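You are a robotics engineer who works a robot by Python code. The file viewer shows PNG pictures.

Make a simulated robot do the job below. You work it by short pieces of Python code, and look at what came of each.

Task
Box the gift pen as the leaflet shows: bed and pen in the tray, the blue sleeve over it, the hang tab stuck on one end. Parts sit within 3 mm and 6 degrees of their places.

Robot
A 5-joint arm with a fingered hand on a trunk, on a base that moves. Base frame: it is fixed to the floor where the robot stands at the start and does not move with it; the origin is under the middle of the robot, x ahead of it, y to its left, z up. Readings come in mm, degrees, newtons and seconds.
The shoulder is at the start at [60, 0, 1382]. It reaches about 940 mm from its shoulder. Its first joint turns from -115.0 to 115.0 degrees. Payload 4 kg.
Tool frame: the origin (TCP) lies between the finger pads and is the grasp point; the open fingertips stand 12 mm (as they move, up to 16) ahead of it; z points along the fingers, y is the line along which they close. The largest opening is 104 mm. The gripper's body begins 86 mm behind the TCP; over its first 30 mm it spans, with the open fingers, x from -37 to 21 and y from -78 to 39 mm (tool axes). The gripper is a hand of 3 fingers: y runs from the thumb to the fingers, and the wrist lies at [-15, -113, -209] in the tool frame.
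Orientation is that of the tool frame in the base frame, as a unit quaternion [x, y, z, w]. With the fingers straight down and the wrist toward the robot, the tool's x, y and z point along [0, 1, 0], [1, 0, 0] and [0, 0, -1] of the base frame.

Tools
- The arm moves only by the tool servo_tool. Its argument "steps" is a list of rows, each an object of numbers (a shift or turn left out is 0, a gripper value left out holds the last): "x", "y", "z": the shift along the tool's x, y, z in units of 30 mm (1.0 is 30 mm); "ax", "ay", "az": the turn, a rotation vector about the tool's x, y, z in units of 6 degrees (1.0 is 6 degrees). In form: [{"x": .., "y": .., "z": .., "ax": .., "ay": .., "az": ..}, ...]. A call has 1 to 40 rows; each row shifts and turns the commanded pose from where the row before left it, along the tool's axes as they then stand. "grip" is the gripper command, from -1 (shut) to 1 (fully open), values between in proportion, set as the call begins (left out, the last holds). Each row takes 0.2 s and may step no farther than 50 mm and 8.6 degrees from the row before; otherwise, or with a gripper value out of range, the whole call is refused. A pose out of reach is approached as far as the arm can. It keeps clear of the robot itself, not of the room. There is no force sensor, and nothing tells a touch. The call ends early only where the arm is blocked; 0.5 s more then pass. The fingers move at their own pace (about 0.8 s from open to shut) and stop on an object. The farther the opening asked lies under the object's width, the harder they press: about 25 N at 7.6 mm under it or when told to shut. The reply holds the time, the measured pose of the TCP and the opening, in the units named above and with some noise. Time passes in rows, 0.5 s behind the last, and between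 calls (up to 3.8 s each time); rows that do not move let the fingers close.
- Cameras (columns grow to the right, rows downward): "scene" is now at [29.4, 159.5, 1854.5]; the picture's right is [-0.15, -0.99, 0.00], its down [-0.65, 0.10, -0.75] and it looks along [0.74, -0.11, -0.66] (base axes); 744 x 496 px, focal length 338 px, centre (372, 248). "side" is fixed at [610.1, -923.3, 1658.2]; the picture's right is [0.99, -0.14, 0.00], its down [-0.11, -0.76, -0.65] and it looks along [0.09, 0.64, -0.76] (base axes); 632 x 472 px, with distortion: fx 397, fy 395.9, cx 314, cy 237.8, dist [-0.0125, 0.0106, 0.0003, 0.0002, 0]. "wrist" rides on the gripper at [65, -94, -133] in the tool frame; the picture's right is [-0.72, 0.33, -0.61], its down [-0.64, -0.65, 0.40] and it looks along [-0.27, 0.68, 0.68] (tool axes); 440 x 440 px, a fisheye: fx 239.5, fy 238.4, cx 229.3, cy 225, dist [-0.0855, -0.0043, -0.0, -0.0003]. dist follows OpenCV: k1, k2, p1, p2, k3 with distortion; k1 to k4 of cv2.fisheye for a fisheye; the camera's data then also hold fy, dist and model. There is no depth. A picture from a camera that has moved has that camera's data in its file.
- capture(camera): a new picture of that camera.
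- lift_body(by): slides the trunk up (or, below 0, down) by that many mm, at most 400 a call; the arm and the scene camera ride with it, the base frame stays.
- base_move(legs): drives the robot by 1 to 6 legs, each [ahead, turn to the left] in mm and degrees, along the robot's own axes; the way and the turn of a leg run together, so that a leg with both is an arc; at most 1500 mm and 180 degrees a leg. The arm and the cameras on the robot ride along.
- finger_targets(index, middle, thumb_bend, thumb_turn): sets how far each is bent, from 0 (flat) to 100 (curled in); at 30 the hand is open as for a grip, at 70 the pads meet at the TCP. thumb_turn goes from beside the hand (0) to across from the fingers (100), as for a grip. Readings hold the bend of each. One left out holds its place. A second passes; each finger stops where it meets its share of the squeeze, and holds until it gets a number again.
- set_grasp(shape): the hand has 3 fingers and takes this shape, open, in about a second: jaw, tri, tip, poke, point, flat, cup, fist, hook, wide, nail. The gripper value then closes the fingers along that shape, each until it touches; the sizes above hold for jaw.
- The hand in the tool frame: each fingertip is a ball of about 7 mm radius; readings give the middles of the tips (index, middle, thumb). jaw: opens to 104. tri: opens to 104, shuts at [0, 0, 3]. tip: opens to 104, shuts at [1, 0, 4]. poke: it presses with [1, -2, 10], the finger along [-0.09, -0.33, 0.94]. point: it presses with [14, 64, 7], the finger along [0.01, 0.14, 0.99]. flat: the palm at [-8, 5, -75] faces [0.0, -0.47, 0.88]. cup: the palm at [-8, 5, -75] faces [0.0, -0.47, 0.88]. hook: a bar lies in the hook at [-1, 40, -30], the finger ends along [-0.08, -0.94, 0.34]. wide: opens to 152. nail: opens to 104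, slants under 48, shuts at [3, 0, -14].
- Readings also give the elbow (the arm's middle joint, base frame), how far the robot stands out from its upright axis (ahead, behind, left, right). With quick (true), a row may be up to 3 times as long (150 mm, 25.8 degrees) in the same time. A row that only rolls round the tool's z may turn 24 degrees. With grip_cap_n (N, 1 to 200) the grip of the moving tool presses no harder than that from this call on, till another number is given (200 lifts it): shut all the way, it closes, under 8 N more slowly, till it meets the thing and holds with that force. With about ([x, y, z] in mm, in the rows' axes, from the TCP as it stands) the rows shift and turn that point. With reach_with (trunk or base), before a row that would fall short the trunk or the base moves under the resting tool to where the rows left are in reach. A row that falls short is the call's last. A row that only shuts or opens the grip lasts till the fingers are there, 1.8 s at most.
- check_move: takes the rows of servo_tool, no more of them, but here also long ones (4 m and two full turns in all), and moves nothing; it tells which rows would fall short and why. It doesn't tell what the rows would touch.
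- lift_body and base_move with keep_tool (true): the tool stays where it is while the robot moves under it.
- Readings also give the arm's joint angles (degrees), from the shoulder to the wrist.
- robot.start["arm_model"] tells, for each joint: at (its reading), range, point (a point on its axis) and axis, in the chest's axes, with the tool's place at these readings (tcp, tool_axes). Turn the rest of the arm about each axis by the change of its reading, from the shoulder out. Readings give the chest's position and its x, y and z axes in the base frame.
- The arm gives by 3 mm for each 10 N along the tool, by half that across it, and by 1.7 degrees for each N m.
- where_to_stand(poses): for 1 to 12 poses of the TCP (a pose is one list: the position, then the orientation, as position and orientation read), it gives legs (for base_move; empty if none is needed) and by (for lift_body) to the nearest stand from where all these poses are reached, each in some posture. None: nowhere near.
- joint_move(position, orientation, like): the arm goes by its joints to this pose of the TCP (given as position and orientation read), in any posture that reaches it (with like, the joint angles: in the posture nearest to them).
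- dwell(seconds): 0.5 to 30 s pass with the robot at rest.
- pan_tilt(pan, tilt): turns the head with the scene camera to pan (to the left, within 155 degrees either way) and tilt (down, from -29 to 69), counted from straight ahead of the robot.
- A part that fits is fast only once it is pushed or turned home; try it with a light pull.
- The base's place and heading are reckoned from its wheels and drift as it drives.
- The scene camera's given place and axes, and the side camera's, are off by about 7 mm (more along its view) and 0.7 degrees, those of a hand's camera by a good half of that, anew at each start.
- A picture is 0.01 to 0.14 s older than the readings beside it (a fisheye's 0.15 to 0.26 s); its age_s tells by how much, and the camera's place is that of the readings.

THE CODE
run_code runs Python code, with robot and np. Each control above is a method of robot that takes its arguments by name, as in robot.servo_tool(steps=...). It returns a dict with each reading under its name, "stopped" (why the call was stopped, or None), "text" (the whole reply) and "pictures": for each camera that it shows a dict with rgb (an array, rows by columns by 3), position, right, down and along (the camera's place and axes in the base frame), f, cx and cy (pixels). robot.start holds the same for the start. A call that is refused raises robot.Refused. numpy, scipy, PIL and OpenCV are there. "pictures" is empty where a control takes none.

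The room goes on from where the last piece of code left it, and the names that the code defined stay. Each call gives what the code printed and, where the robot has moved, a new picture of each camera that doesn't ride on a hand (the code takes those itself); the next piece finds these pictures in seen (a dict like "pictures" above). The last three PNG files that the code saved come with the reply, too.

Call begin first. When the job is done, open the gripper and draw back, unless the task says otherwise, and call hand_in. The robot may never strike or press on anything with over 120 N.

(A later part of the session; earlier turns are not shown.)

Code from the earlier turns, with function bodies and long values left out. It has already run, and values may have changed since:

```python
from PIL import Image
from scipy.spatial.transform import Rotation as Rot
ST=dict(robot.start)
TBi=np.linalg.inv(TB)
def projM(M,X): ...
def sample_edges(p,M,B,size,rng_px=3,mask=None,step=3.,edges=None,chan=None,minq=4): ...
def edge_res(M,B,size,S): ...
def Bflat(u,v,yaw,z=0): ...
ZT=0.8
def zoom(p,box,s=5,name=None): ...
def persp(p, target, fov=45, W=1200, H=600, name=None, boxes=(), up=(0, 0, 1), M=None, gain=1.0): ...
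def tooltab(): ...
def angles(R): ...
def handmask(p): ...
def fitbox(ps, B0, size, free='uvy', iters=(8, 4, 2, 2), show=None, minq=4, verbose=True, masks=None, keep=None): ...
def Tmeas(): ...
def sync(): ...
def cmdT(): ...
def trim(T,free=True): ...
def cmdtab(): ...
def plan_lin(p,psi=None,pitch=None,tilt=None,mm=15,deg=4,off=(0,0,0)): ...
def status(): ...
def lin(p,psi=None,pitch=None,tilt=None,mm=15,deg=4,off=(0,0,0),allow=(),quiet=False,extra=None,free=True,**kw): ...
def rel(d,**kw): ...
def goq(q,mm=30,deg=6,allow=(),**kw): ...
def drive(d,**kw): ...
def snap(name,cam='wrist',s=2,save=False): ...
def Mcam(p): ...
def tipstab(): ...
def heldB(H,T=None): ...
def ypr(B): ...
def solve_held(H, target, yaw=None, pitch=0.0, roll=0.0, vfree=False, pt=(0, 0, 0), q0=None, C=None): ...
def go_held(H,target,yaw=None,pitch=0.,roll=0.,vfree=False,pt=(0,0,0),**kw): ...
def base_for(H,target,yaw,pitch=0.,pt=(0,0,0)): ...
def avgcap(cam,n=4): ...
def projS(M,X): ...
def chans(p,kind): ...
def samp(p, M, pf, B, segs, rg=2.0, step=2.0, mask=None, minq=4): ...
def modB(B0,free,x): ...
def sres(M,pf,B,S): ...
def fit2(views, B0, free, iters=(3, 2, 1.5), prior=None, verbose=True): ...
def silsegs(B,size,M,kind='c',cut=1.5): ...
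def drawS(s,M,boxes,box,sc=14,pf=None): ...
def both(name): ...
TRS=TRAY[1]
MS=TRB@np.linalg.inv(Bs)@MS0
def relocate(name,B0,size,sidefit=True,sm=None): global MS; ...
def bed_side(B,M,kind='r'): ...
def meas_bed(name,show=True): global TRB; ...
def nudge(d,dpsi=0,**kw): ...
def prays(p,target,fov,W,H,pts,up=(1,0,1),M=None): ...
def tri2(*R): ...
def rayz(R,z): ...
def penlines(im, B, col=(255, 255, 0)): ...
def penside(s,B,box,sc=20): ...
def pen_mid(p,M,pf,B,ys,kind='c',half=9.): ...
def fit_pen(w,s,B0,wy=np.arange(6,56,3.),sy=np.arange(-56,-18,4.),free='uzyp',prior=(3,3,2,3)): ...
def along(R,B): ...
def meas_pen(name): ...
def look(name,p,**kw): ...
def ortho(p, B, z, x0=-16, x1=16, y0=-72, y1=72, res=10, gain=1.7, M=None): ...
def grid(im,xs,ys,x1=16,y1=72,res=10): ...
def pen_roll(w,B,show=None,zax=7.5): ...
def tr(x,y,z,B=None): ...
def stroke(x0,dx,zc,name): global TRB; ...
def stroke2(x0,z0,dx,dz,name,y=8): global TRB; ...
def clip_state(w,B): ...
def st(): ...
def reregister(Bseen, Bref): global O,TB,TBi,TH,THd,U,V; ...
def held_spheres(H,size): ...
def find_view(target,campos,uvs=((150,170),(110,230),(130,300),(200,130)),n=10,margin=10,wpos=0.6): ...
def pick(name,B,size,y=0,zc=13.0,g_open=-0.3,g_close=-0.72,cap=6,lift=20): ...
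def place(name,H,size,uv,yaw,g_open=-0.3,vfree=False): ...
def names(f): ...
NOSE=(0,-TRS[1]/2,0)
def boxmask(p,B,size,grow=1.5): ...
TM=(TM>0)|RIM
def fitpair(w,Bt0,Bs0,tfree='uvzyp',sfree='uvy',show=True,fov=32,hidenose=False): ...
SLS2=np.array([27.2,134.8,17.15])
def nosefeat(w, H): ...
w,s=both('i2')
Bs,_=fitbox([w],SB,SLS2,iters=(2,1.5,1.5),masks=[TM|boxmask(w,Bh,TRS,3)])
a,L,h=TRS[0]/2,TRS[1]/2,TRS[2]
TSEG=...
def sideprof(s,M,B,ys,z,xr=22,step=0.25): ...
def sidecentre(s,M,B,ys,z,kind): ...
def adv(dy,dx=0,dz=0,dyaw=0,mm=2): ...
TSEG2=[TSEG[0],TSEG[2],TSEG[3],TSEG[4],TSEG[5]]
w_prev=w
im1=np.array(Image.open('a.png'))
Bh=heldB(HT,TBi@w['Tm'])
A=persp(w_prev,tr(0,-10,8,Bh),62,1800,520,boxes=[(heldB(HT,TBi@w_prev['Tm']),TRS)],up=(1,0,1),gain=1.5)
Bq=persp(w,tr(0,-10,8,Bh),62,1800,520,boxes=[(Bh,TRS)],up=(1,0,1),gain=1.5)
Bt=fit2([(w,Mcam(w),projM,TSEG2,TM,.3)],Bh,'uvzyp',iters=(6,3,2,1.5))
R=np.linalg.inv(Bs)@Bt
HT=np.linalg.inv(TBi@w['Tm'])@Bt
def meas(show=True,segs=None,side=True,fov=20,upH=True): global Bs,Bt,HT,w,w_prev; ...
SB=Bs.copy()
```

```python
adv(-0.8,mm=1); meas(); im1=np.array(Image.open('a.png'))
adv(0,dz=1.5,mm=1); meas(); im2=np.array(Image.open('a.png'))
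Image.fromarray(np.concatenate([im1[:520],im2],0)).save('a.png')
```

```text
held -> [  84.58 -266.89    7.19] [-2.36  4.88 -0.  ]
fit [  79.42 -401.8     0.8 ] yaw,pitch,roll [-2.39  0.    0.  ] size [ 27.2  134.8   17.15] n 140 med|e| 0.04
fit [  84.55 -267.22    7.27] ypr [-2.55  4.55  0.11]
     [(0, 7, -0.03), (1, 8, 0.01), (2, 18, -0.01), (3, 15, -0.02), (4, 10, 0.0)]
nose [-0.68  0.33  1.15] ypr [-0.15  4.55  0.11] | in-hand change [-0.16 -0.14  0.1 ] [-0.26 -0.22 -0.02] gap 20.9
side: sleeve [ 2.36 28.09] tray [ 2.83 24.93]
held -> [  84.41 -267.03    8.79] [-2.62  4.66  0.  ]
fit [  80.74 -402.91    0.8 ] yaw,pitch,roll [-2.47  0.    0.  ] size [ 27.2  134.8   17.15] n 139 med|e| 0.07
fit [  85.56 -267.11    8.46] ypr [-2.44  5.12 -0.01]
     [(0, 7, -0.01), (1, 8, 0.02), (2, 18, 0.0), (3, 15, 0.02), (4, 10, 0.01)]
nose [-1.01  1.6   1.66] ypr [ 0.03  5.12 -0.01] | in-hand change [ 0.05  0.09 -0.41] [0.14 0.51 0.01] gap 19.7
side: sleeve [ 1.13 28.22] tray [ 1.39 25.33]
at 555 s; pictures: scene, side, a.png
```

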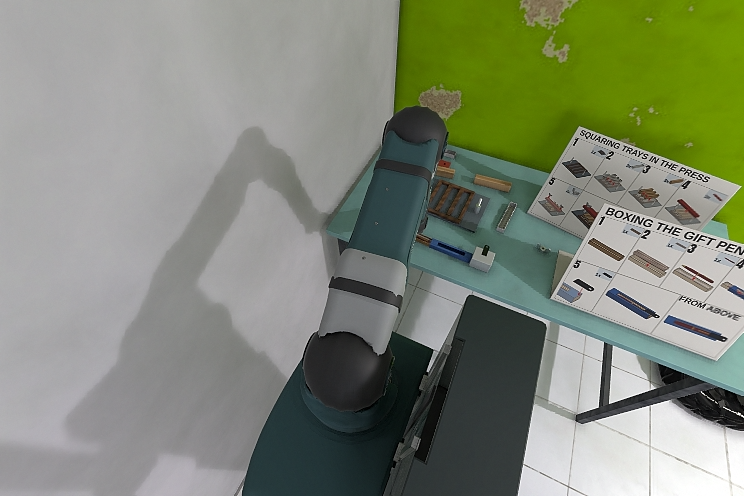

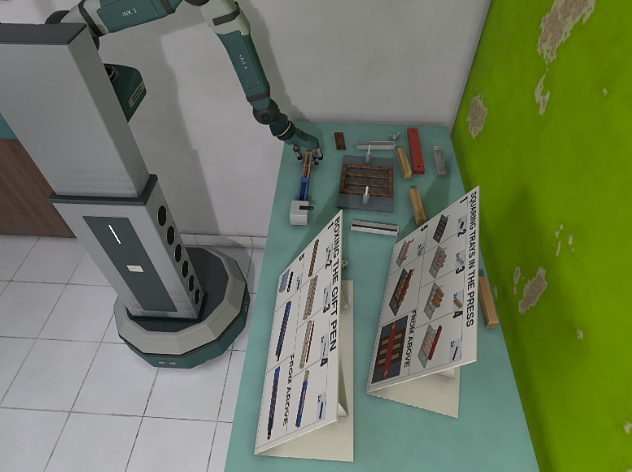

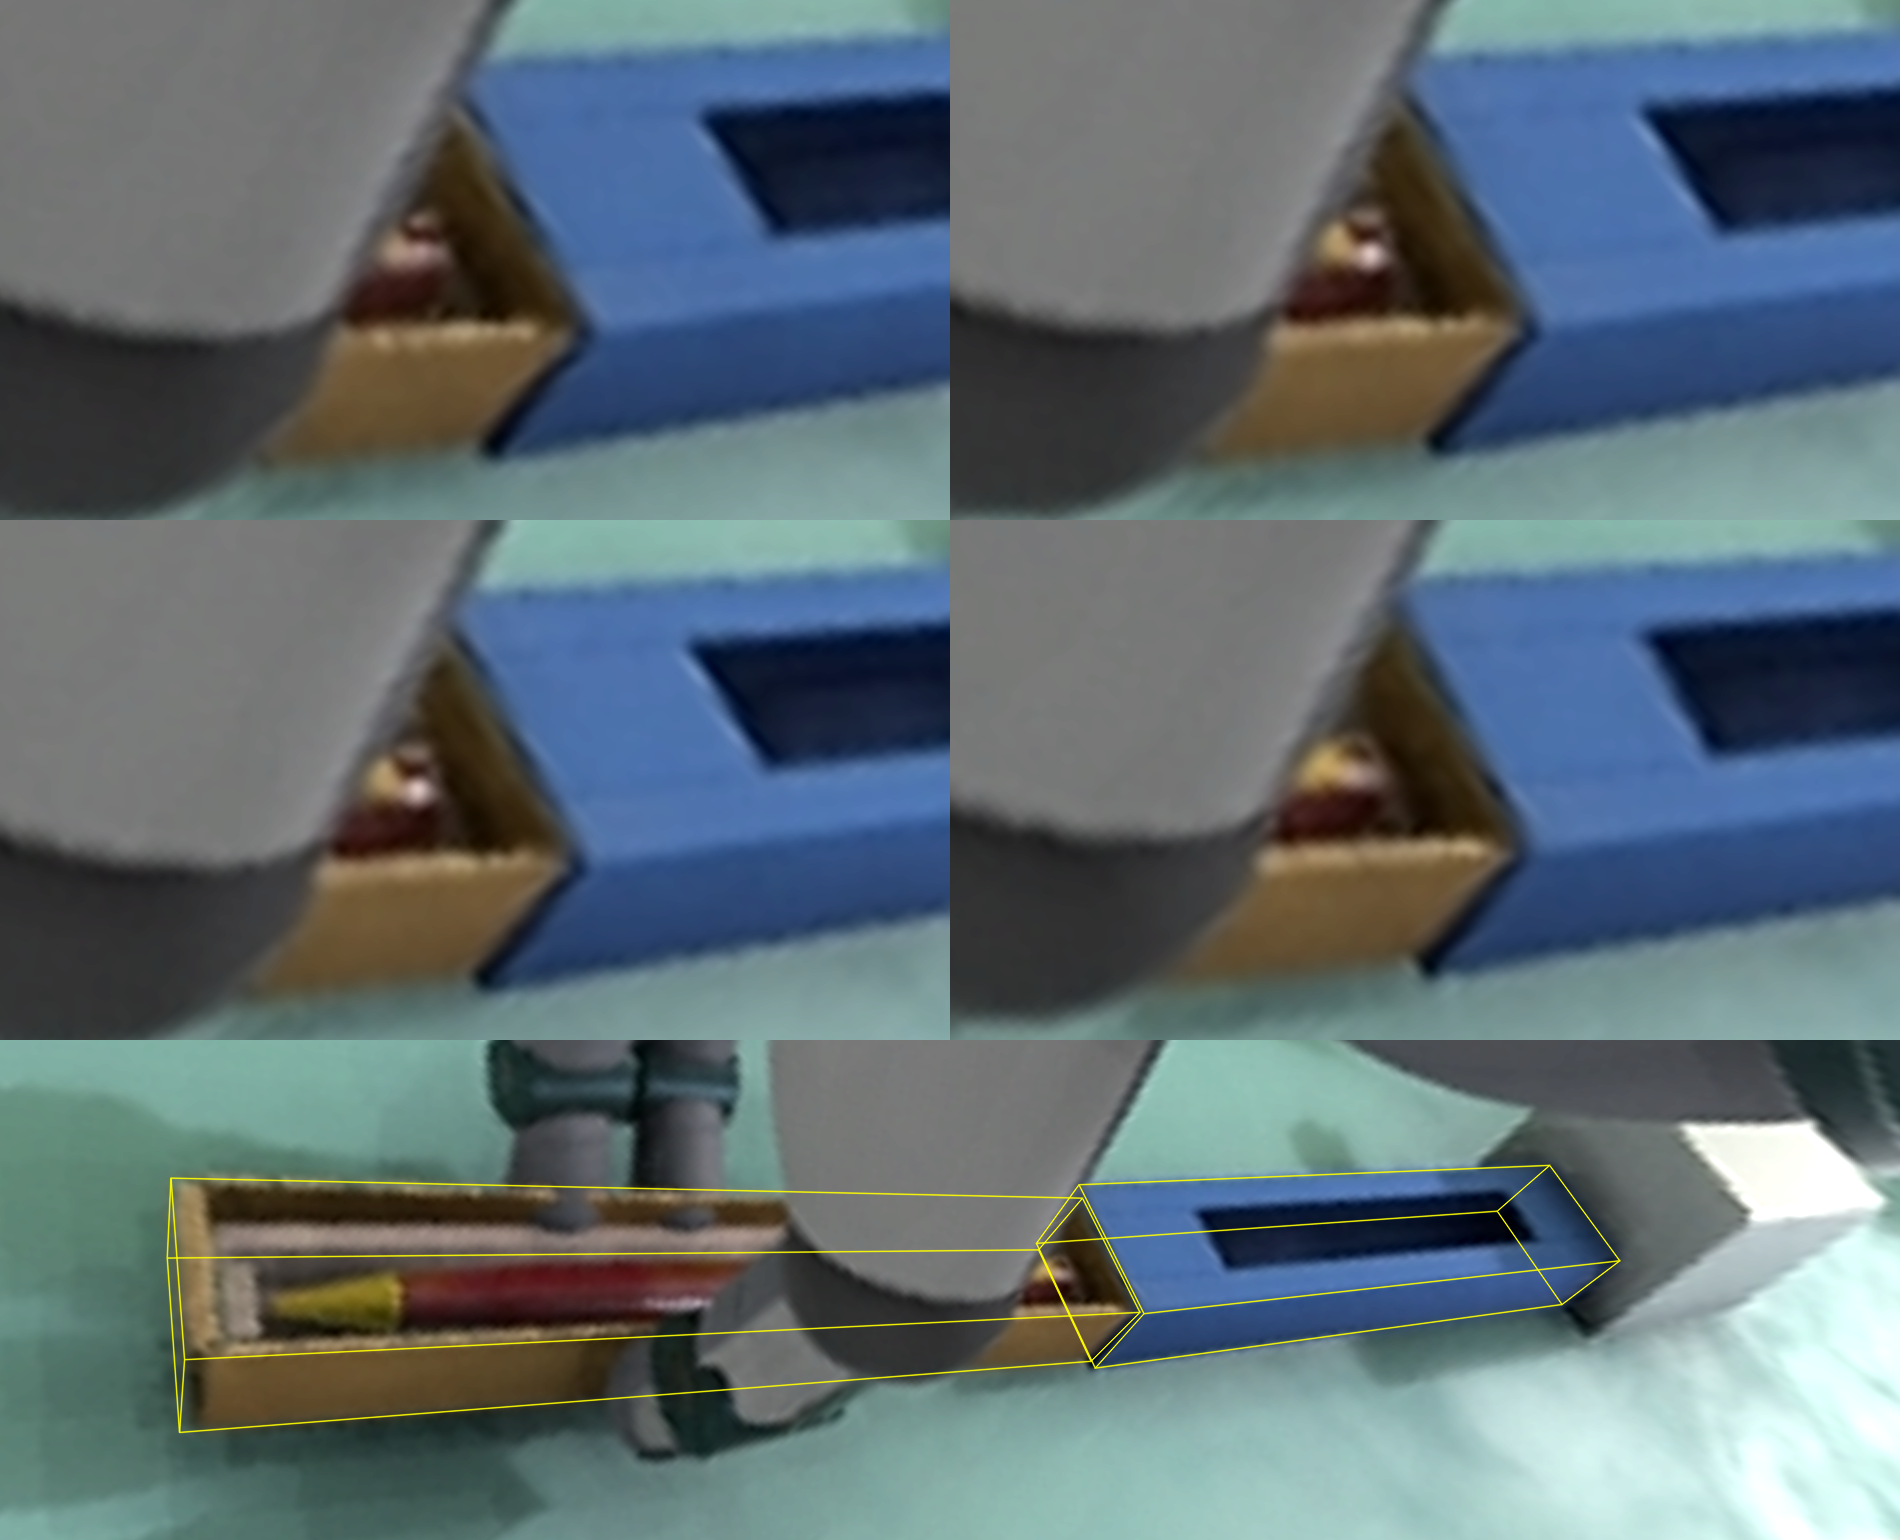

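```python
adv(0,dz=1.0,mm=1); meas(); im1=np.array(Image.open('a.png'))
adv(3,dz=-0.1,mm=1); meas(); im2=np.array(Image.open('a.png'))
Image.fromarray(np.concatenate([im1[:520],im2],0)).save('a.png')
```

```text
held -> [  84.47 -266.91    9.38] [-2.48  5.17 -0.  ]
fit [  80.6  -404.75    0.8 ] yaw,pitch,roll [-2.44  0.    0.  ] size [ 27.2  134.8   17.15] n 139 med|e| 0.21
fit [  84.6  -267.54    9.9 ] ypr [-2.3   5.61  0.02]
     [(0, 7, -0.02), (1, 8, 0.0), (2, 18, -0.01), (3, 15, 0.07), (4, 10, -0.02)]
nose [-1.68  3.03  2.54] ypr [0.14 5.61 0.02] | in-hand change [ 0.16  0.25 -0.28] [0.22 0.51 0.02] gap 19.7
side: sleeve [ 0.84 28.18] tray [ 0.62 24.68]
held -> [  84.51 -269.61    8.78] [-2.26  5.46  0.  ]
fit [  79.85 -399.26    0.8 ] yaw,pitch,roll [-0.19  0.    0.  ] size [ 27.2  134.8   17.15] n 69 med|e| 0.28
fit [  86.62 -268.61    6.29] ypr [4.29 7.92 0.1 ]
     [(0, 2, -0.11), (1, 2, 0.04), (2, 18, 0.0), (3, 16, -0.04), (4, 7, -0.07)]
nose [11.52 -3.03 -3.77] ypr [4.49 7.92 0.1 ] | in-hand change [ 1.81  1.08 -2.01] [6.52 2.52 0.62] gap 19.4
side index 177 is out of bounds for axis 0 with size 177
at 556 s; pictures: scene, side, a.png
```

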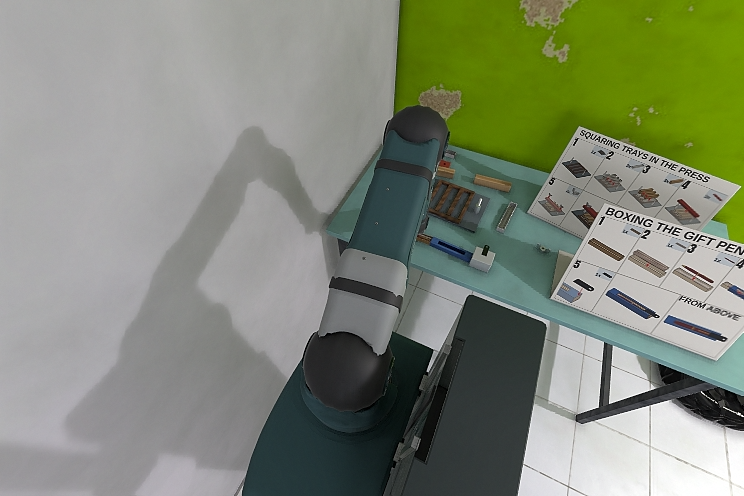

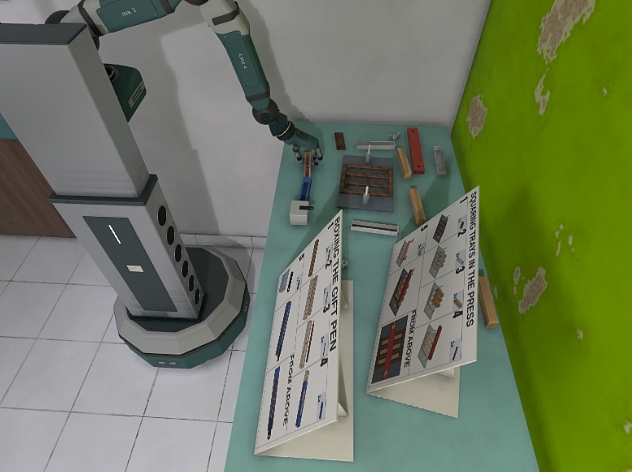

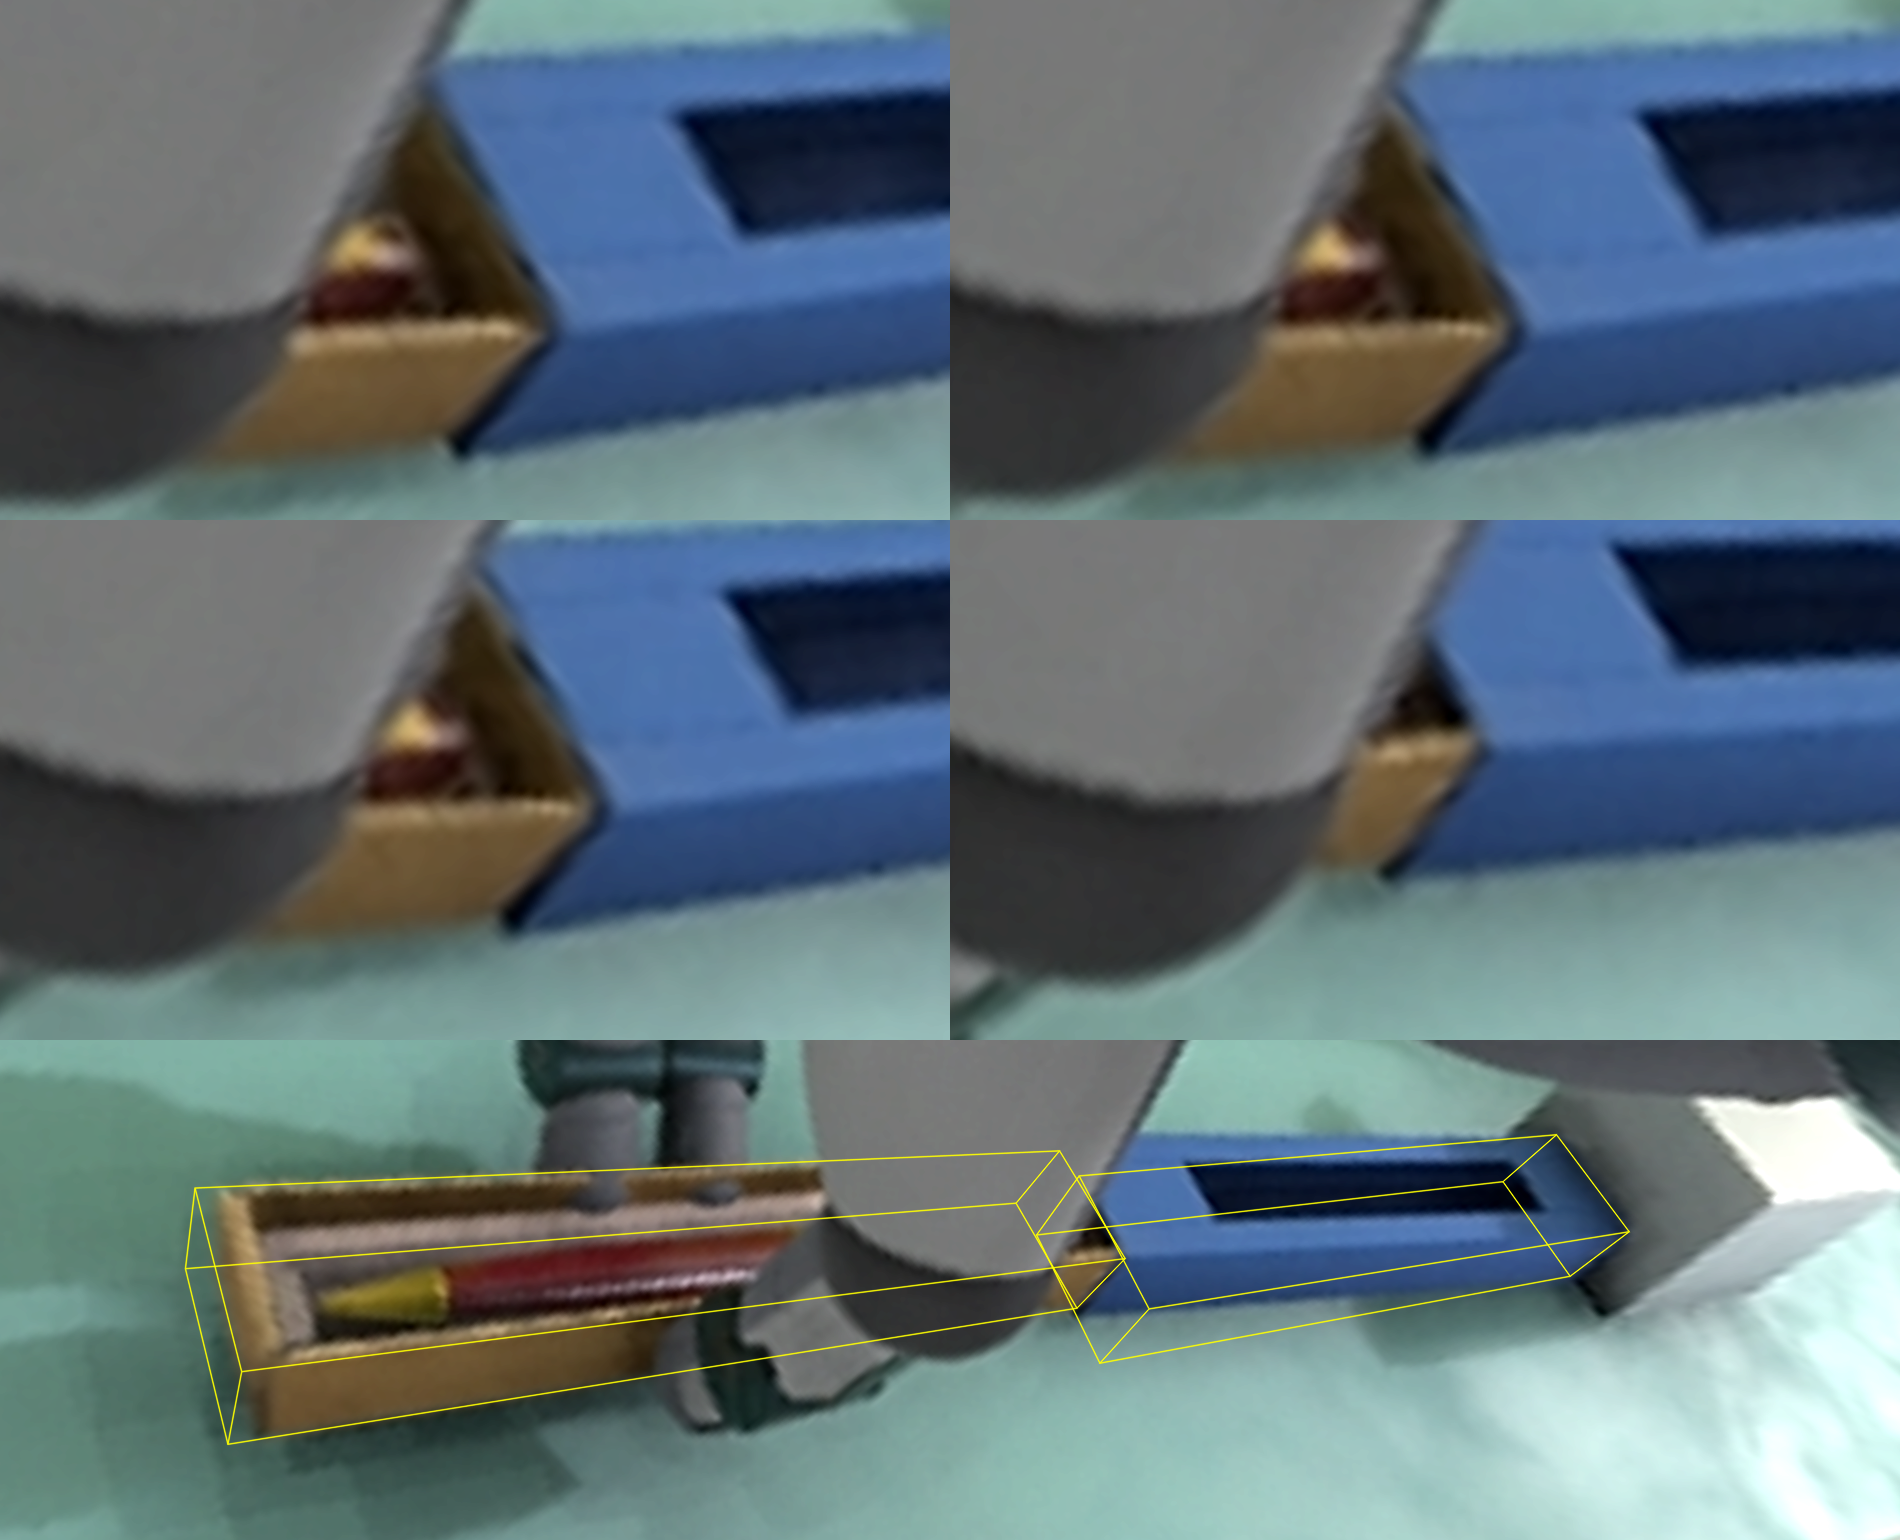

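```python
s=avgcap('side',4)
Image.fromarray(zoom(s,(280,135,335,225),11)).save('b.png')
Bs0=Bflat(85,-400,-6.5,ZT); Bt0=Bflat(87,-271,4.5,8); Bt0[:3,:3]=Bt0[:3,:3]@Rot.from_euler('x',5,degrees=True).as_matrix()
Bs,_=fitbox([w],Bs0,SLS2,iters=(5,3,2,1.5),masks=[TM|boxmask(w,Bt0,TRS,3)])
TSEG3=[TSEG[3],TSEG[4],TSEG[5],((-a,-L+5,0),(-a,-L+15,0),'c')]
Bt=fit2([(w,Mcam(w),projM,TSEG3,TM,.3)],Bt0,'uvzyp',iters=(6,3,2,1.5),prior=dict(z=.7,p=1.))
R=np.linalg.inv(Bs)@Bt; print('nose',(R@np.r_[NOSE,1])[:3]-[0,67.4,0],'ypr',ypr(R))
C=persp(w,tr(0,95,8,Bs),75,1900,500,boxes=[(Bt,TRS),(Bs,SLS2)],up=(1,0,1),gain=1.5); D=persp(w,tr(0,95,8,Bs),75,1900,500,up=(1,0,1),gain=1.5)
Image.fromarray(np.concatenate([C,D],0)).save('a.png'); status(); print(ST['fingertips'],ST['bend'])
```

```text
fit [  84.12 -399.11    0.8 ] yaw,pitch,roll [-4.66  0.    0.  ] size [ 27.2  134.8   17.15] n 136 med|e| 0.03
fit [  85.74 -270.02    8.05] ypr [ 2.8   5.13 -0.  ]
     [(0, 18, -0.01), (1, 15, 0.0), (2, 9, 0.02), (3, 3, -0.01)]
nose [-0.18 -4.92  1.25] ypr [7.46 5.13 0.  ]
t 556.2 tcp [  85.05 -257.56   22.21] ang [-2.65  0.19  7.25] | cmd [  84.77 -257.39   22.8 ] q [ 83.   64.6 101.6 -23.6  12. ] gap 19.4
[[8.8, 15.0, 3.8], [-9.0, 16.8, 3.3], [-2.2, -17.2, 2.3]] [64.0, 62.0, 62.0, 100.0]
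at 556 s; pictures: b.png, a.png
```

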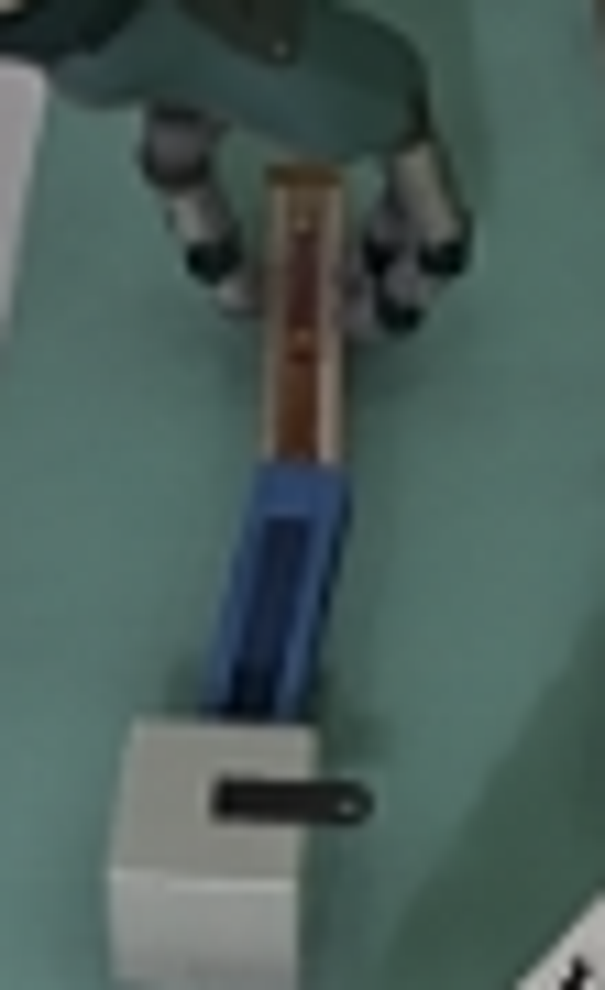

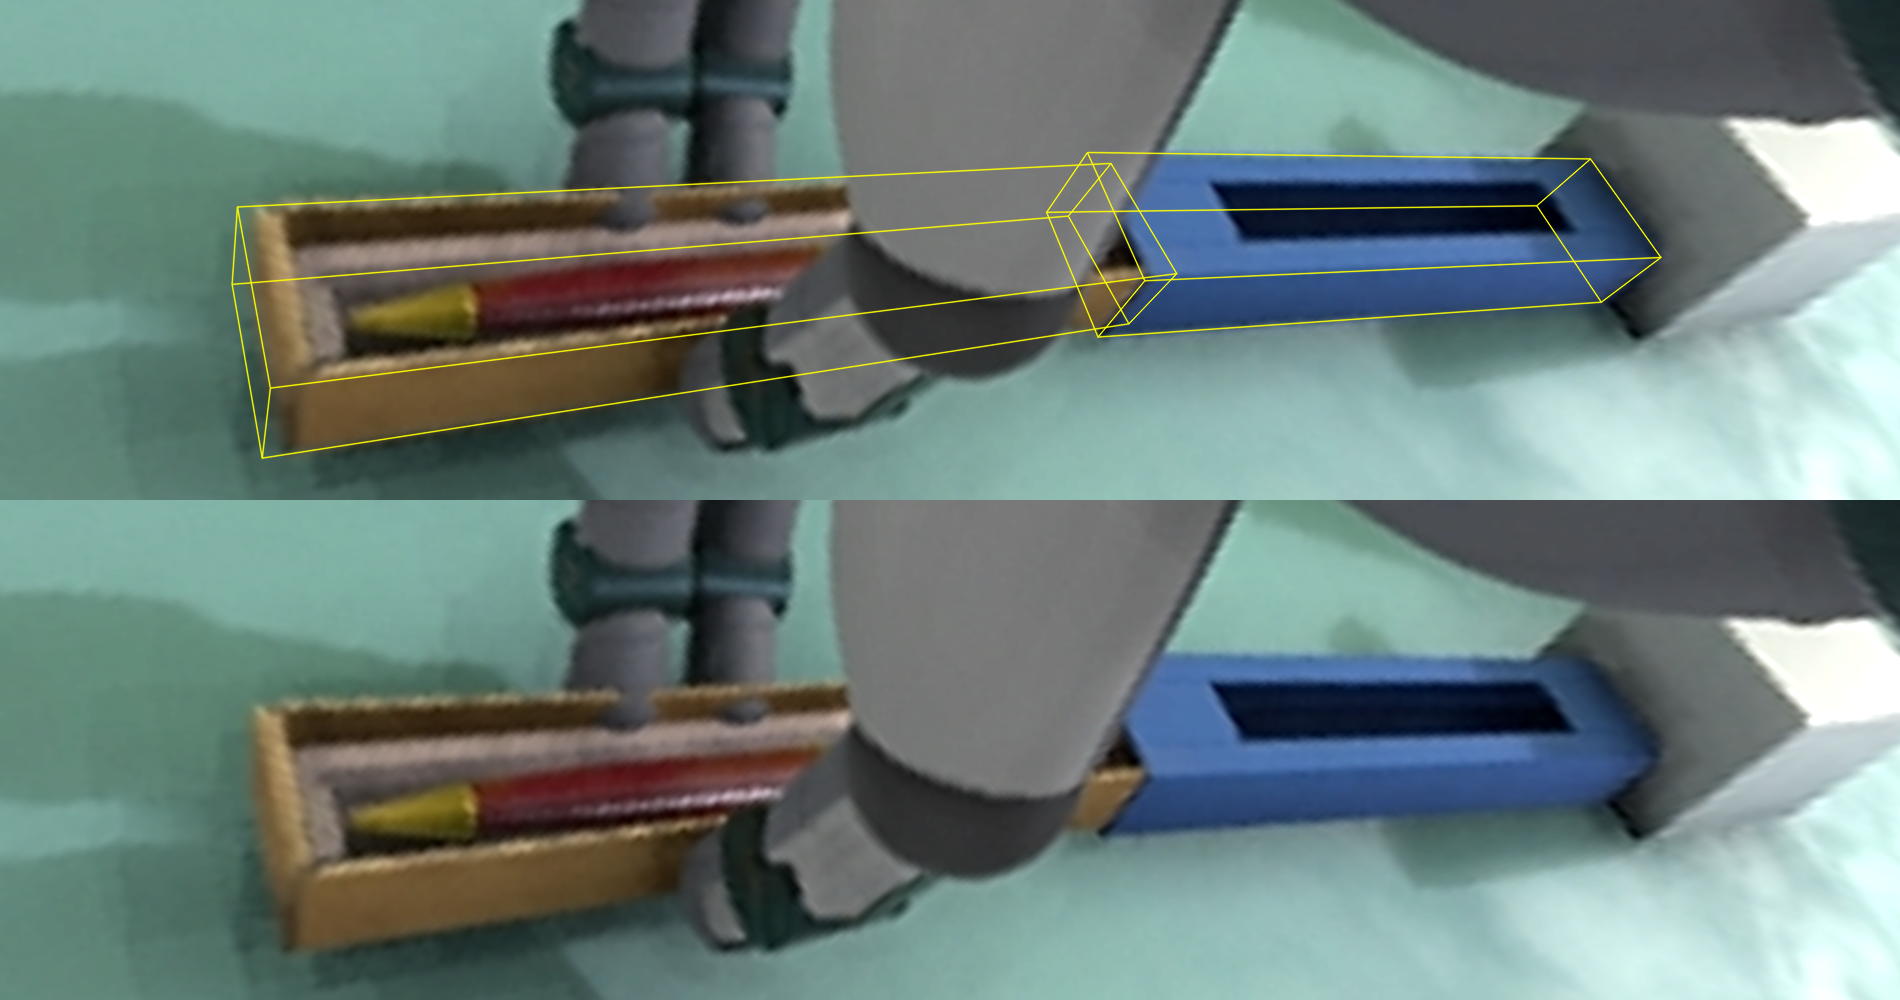

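```python
def meas2(Bt0=None,Bs0=None,show=True):
    global w,Bt,Bs,HT,SB
    w=avgcap('wrist',3); Bh=heldB(HT,TBi@w['Tm']) if Bt0 is None else Bt0
    best=None
    for dy in (-3,0,3):
        B0=(SB if Bs0 is None else Bs0).copy(); c=tr(0,-67,0,B0); B0=Bflat(0,0,ypr(B0)[0]+dy,ZT); B0[:3,3]=c+B0[:3,1]*67
        mk=TM|boxmask(w,Bh,TRS,2); B,_=fitbox([w],B0,SLS2,iters=(4,2,1.5),masks=[mk],verbose=False)
        S=sample_edges(w,Mcam(w),B,SLS2,1.5,mask=mk,step=2); sc=(np.abs(edge_res(Mcam(w),B,SLS2,S))<0.4).sum() if len(S) else 0
        if best is None or sc>best[0]: best=(sc,B)
    Bs=best[1]; SB=Bs.copy(); best=None
    for dy in (-4,0,4):
      for dv in (-3,0,3):
        B0=Bh@Bflat(0,15,dy,0)@Bflat(0,-15+dv,0,0)
        try: B=fit2([(w,Mcam(w),projM,TSEG4,TM,.3)],B0,'uvzyp',iters=(3,2,1.5),prior=dict(z=.5,p=1.5),verbose=False)
        except Exception: continue
        S=samp(w,Mcam(w),projM,B,TSEG4,1.5,1.,TM); sc=(np.abs(sres(Mcam(w),projM,B,S))<0.4).sum()
        if best is None or sc>best[0]: best=(sc,B)
    Bt=best[1]; HT=np.linalg.inv(TBi@w['Tm'])@Bt
    R=np.linalg.inv(Bs)@Bt; print('sleeve',Bs[:3,3],ypr(Bs)[0].round(2),'tray',Bt[:3,3],ypr(Bt),'nose',(R@np.r_[NOSE,1])[:3]-[0,67.4,0],'rel',ypr(R),'gap',ST['finger_gap'])
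    if show:
        C=persp(w,tr(0,95,8,Bs),75,1900,480,boxes=[(Bt,TRS),(Bs,SLS2)],up=(1,0,1),gain=1.5); D=persp(w,tr(0,95,8,Bs),75,1900,480,up=(1,0,1),gain=1.5)
        Image.fromarray(np.concatenate([C,D],0)).save('a.png')
TSEG4=[((-a,L-3,0),(-a,L-40,0),'c'),((a,L-3,h),(a,L-70,h),'c'),((-a+2,L,h),(a-2,L,h),'g',(0,-1,0),1)]
```

```text
at 556 s; pictures: none, as the robot has not moved
```

```python
TSEG4=[((-a,L-3,0),(-a,L-40,0),'c'),((a,L-3,h),(a,L-70,h),'c'),((-a+2,L,h),(a-2,L,h),'r',(0,-1,0),1)]
meas2(Bt,Bs,show=False)
rel([-7,-0.5,-2.5],mm=1,free=False,allow=('table','sleeve'),quiet=True)
meas2()
```

```text
sleeve [  84.11 -398.49    0.8 ] -4.67 tray [  85.84 -271.49    7.54] [3.16 6.1  0.36] nose [ 0.47 -6.83 -0.4 ] rel [7.83 6.1  0.36] gap 19.4
sleeve [  75.66 -398.26    0.8 ] -2.68 tray [  78.37 -270.31    4.53] [1.48 5.99 0.72] nose [ 1.57 -6.06 -3.28] rel [4.16 5.99 0.72] gap 19.4
at 558 s; pictures: scene, side, a.png
```

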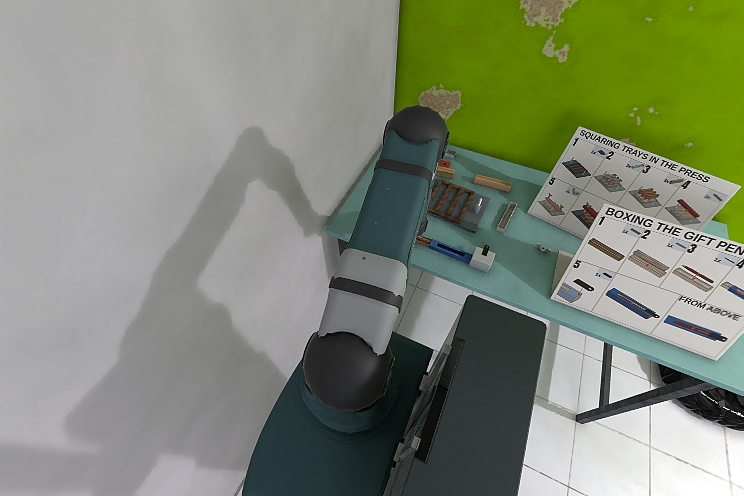

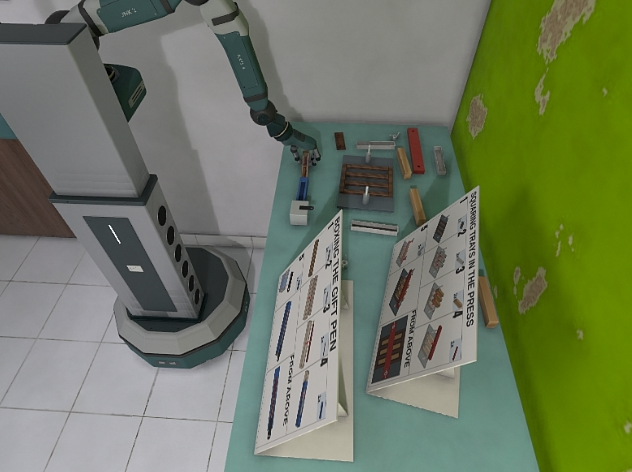

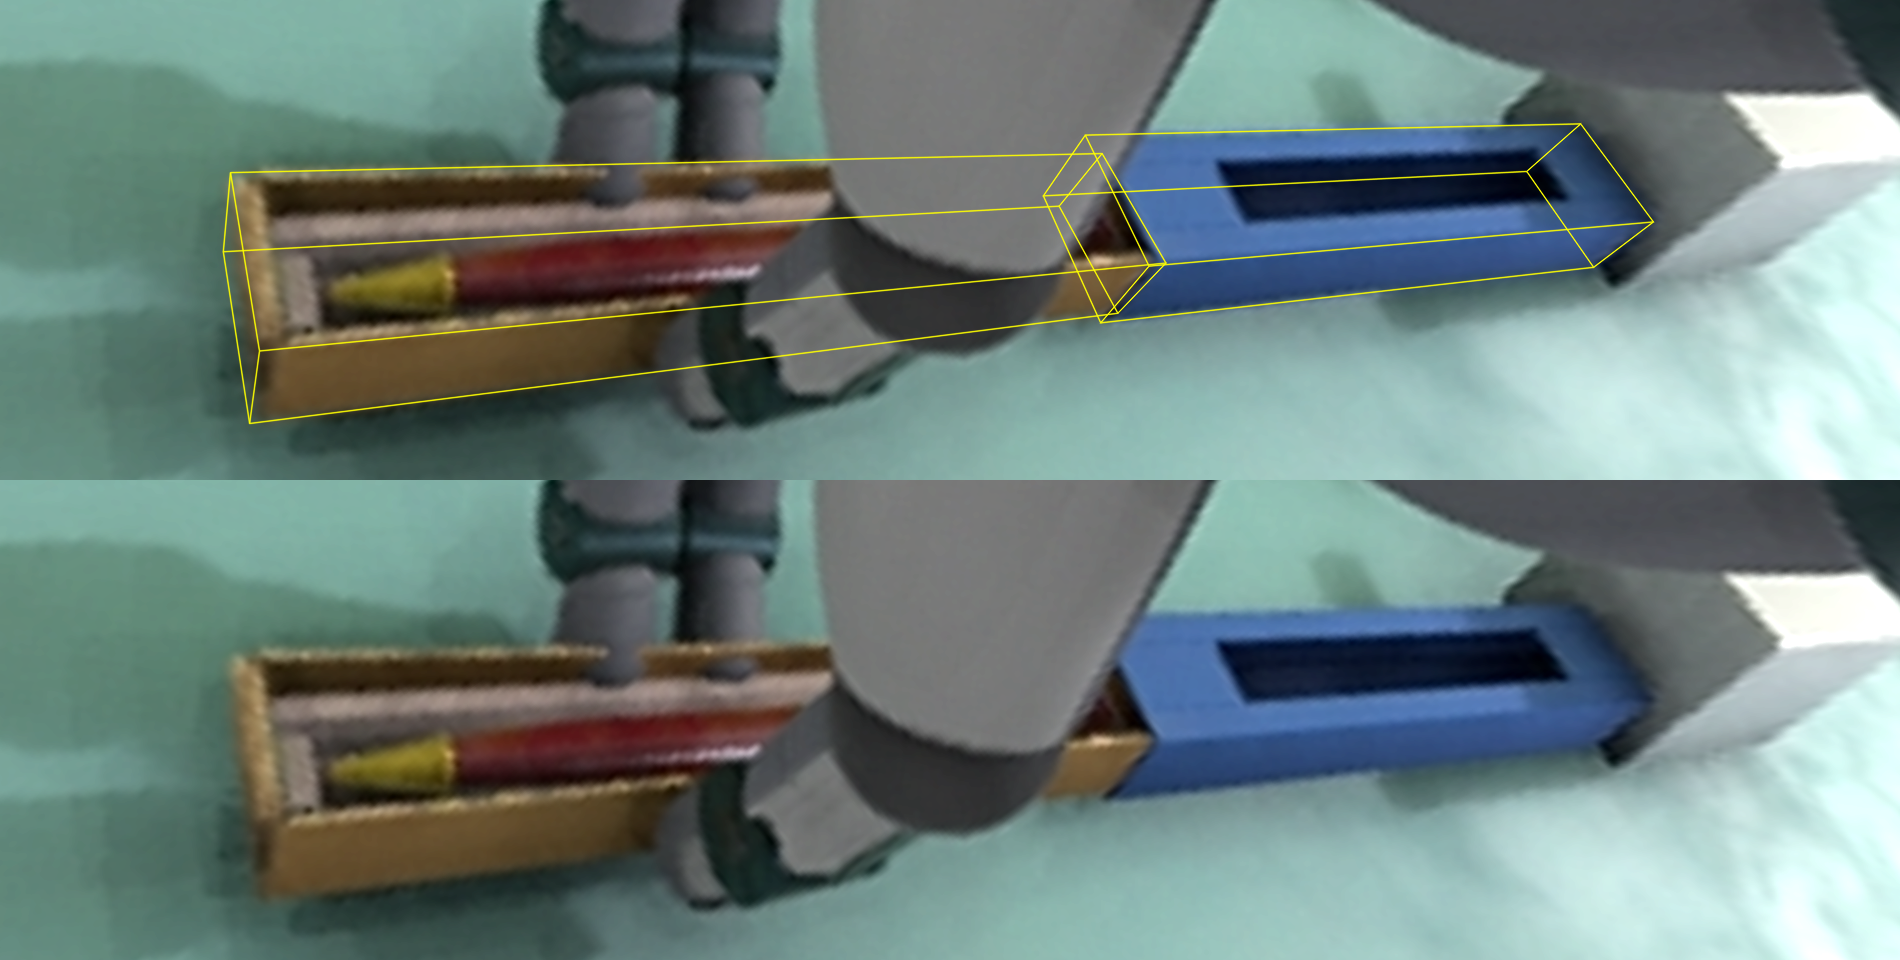

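```python
def fixH(pitch):
    # re-seat my in-hand model so the nose lies on the sleeve's floor
    global HT
    B=heldB(HT); y=ypr(B)[0]; g=tr(0,15,9,B); B2=Bflat(0,0,y,0); B2[:3,:3]=B2[:3,:3]@Rot.from_euler('x',pitch,degrees=True).as_matrix(); B2[:3,3]=g-B2[:3,:3]@np.array([0,15,9.]); HT=np.linalg.inv(cmdtab())@B2
fixH(3.5)
rel([-1.5,-6,-1.5],mm=1,free=False,allow=('table','sleeve'),quiet=True)
meas2(); status()
```

```text
sleeve [  75.39 -400.54    0.8 ] -1.85 tray [  76.7  -276.48    4.25] [1.04 4.38 0.15] nose [  0.68 -10.23  -1.68] rel [2.89 4.38 0.15] gap 19.4
t 559.8 tcp [  76.26 -263.36   18.9 ] ang [-2.82  0.    7.04] | cmd [  76.27 -263.89   18.8 ] q [ 83.5  64.6 103.2 -25.4  11.6] gap 19.4
at 560 s; pictures: scene, side, a.png
```

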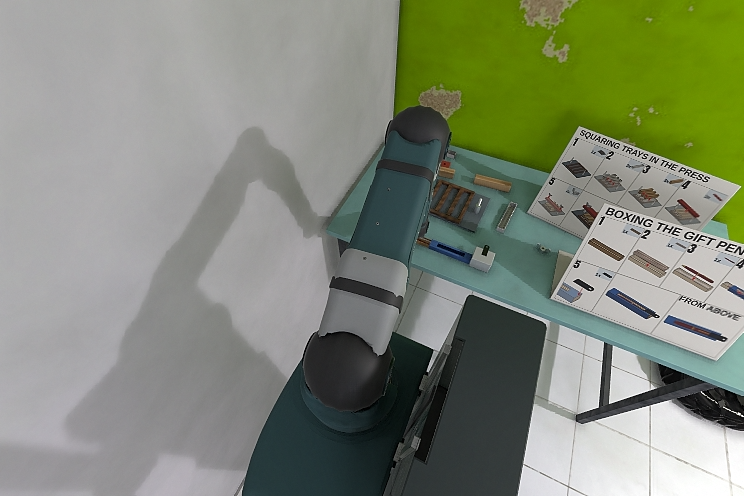

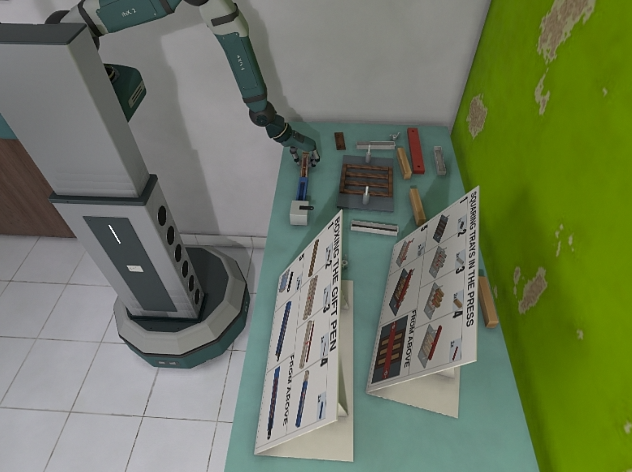

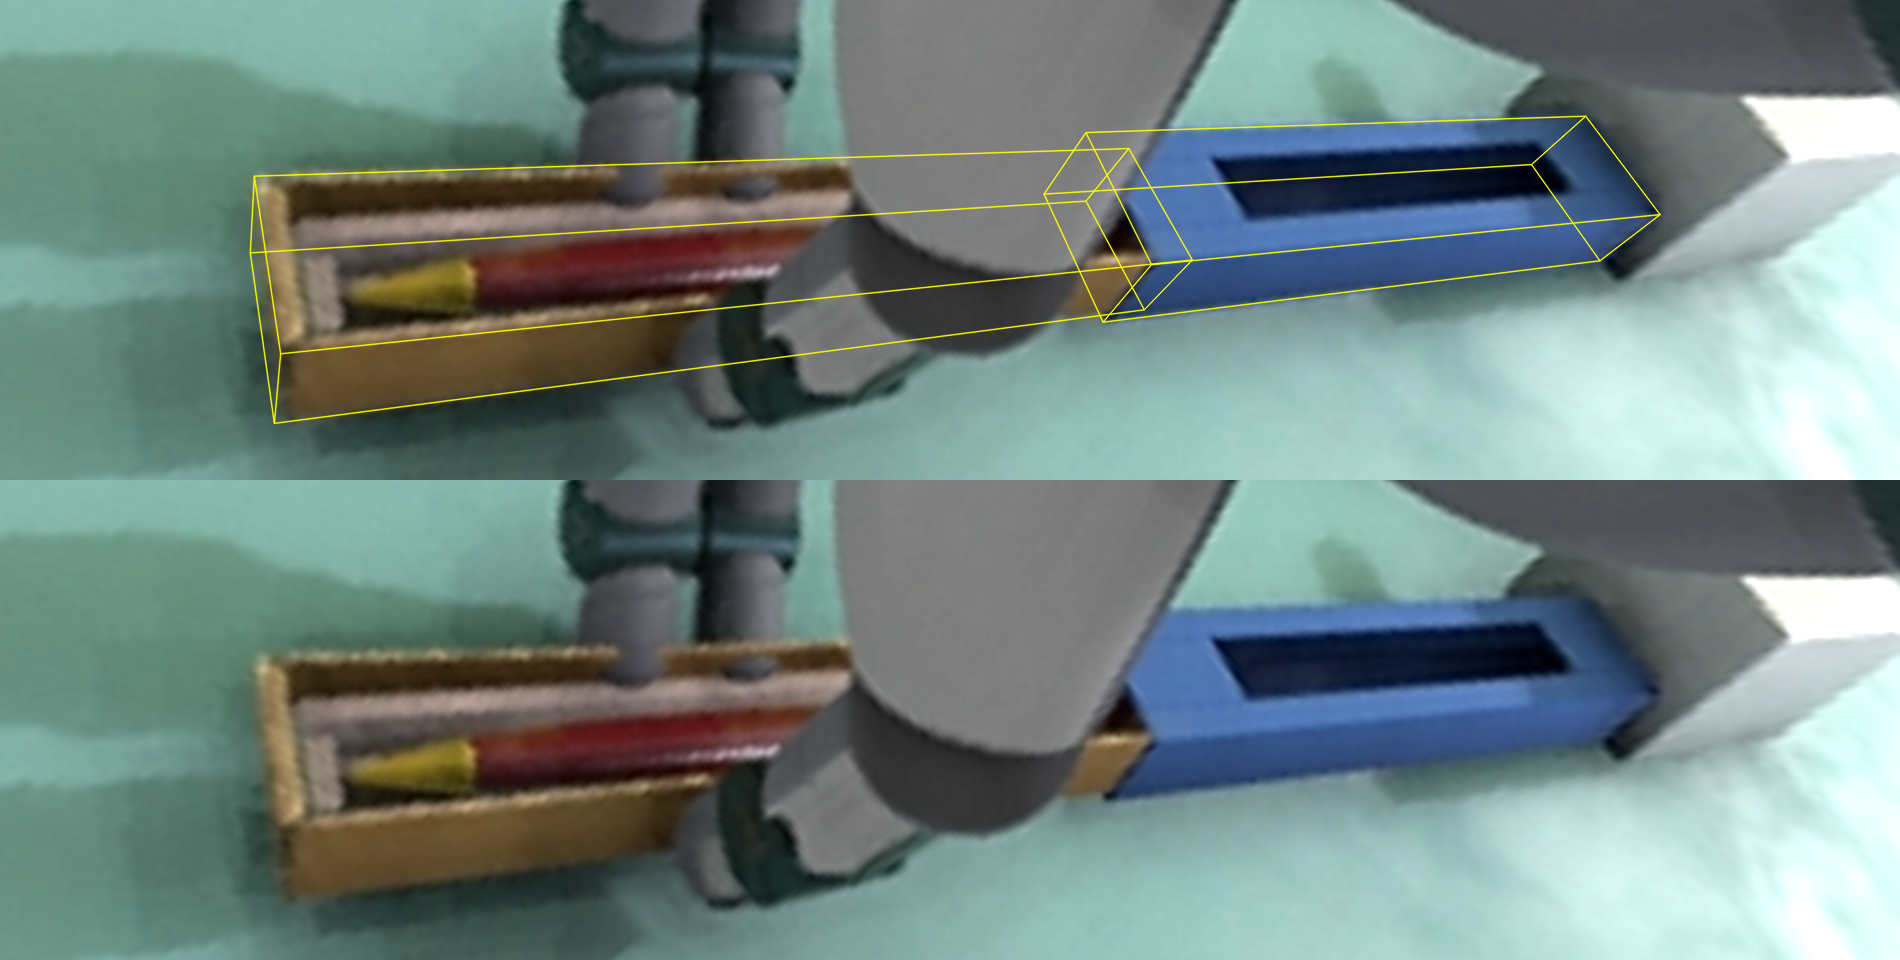

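```python
fixH(2.5)
rel([-1.5,-10,-2.6],mm=1.2,free=False,allow=('table','sleeve'),quiet=True)
fixH(1.2)
meas2(); status()
```

```text
sleeve [  75.36 -401.1     0.8 ] -0.72 tray [  75.78 -287.06    1.4 ] [ 0.22  1.54 -0.21] nose [  0.09 -20.48  -1.2 ] rel [ 0.94  1.54 -0.21] gap 19.8
t 561.9 tcp [  75.55 -272.97   15.45] ang [-2.79 -0.11  6.29] | cmd [  74.77 -273.89   16.2 ] q [ 84.4  65.  103.3 -25.9  10.4] gap 19.8
at 562 s; pictures: scene, side, a.png
```

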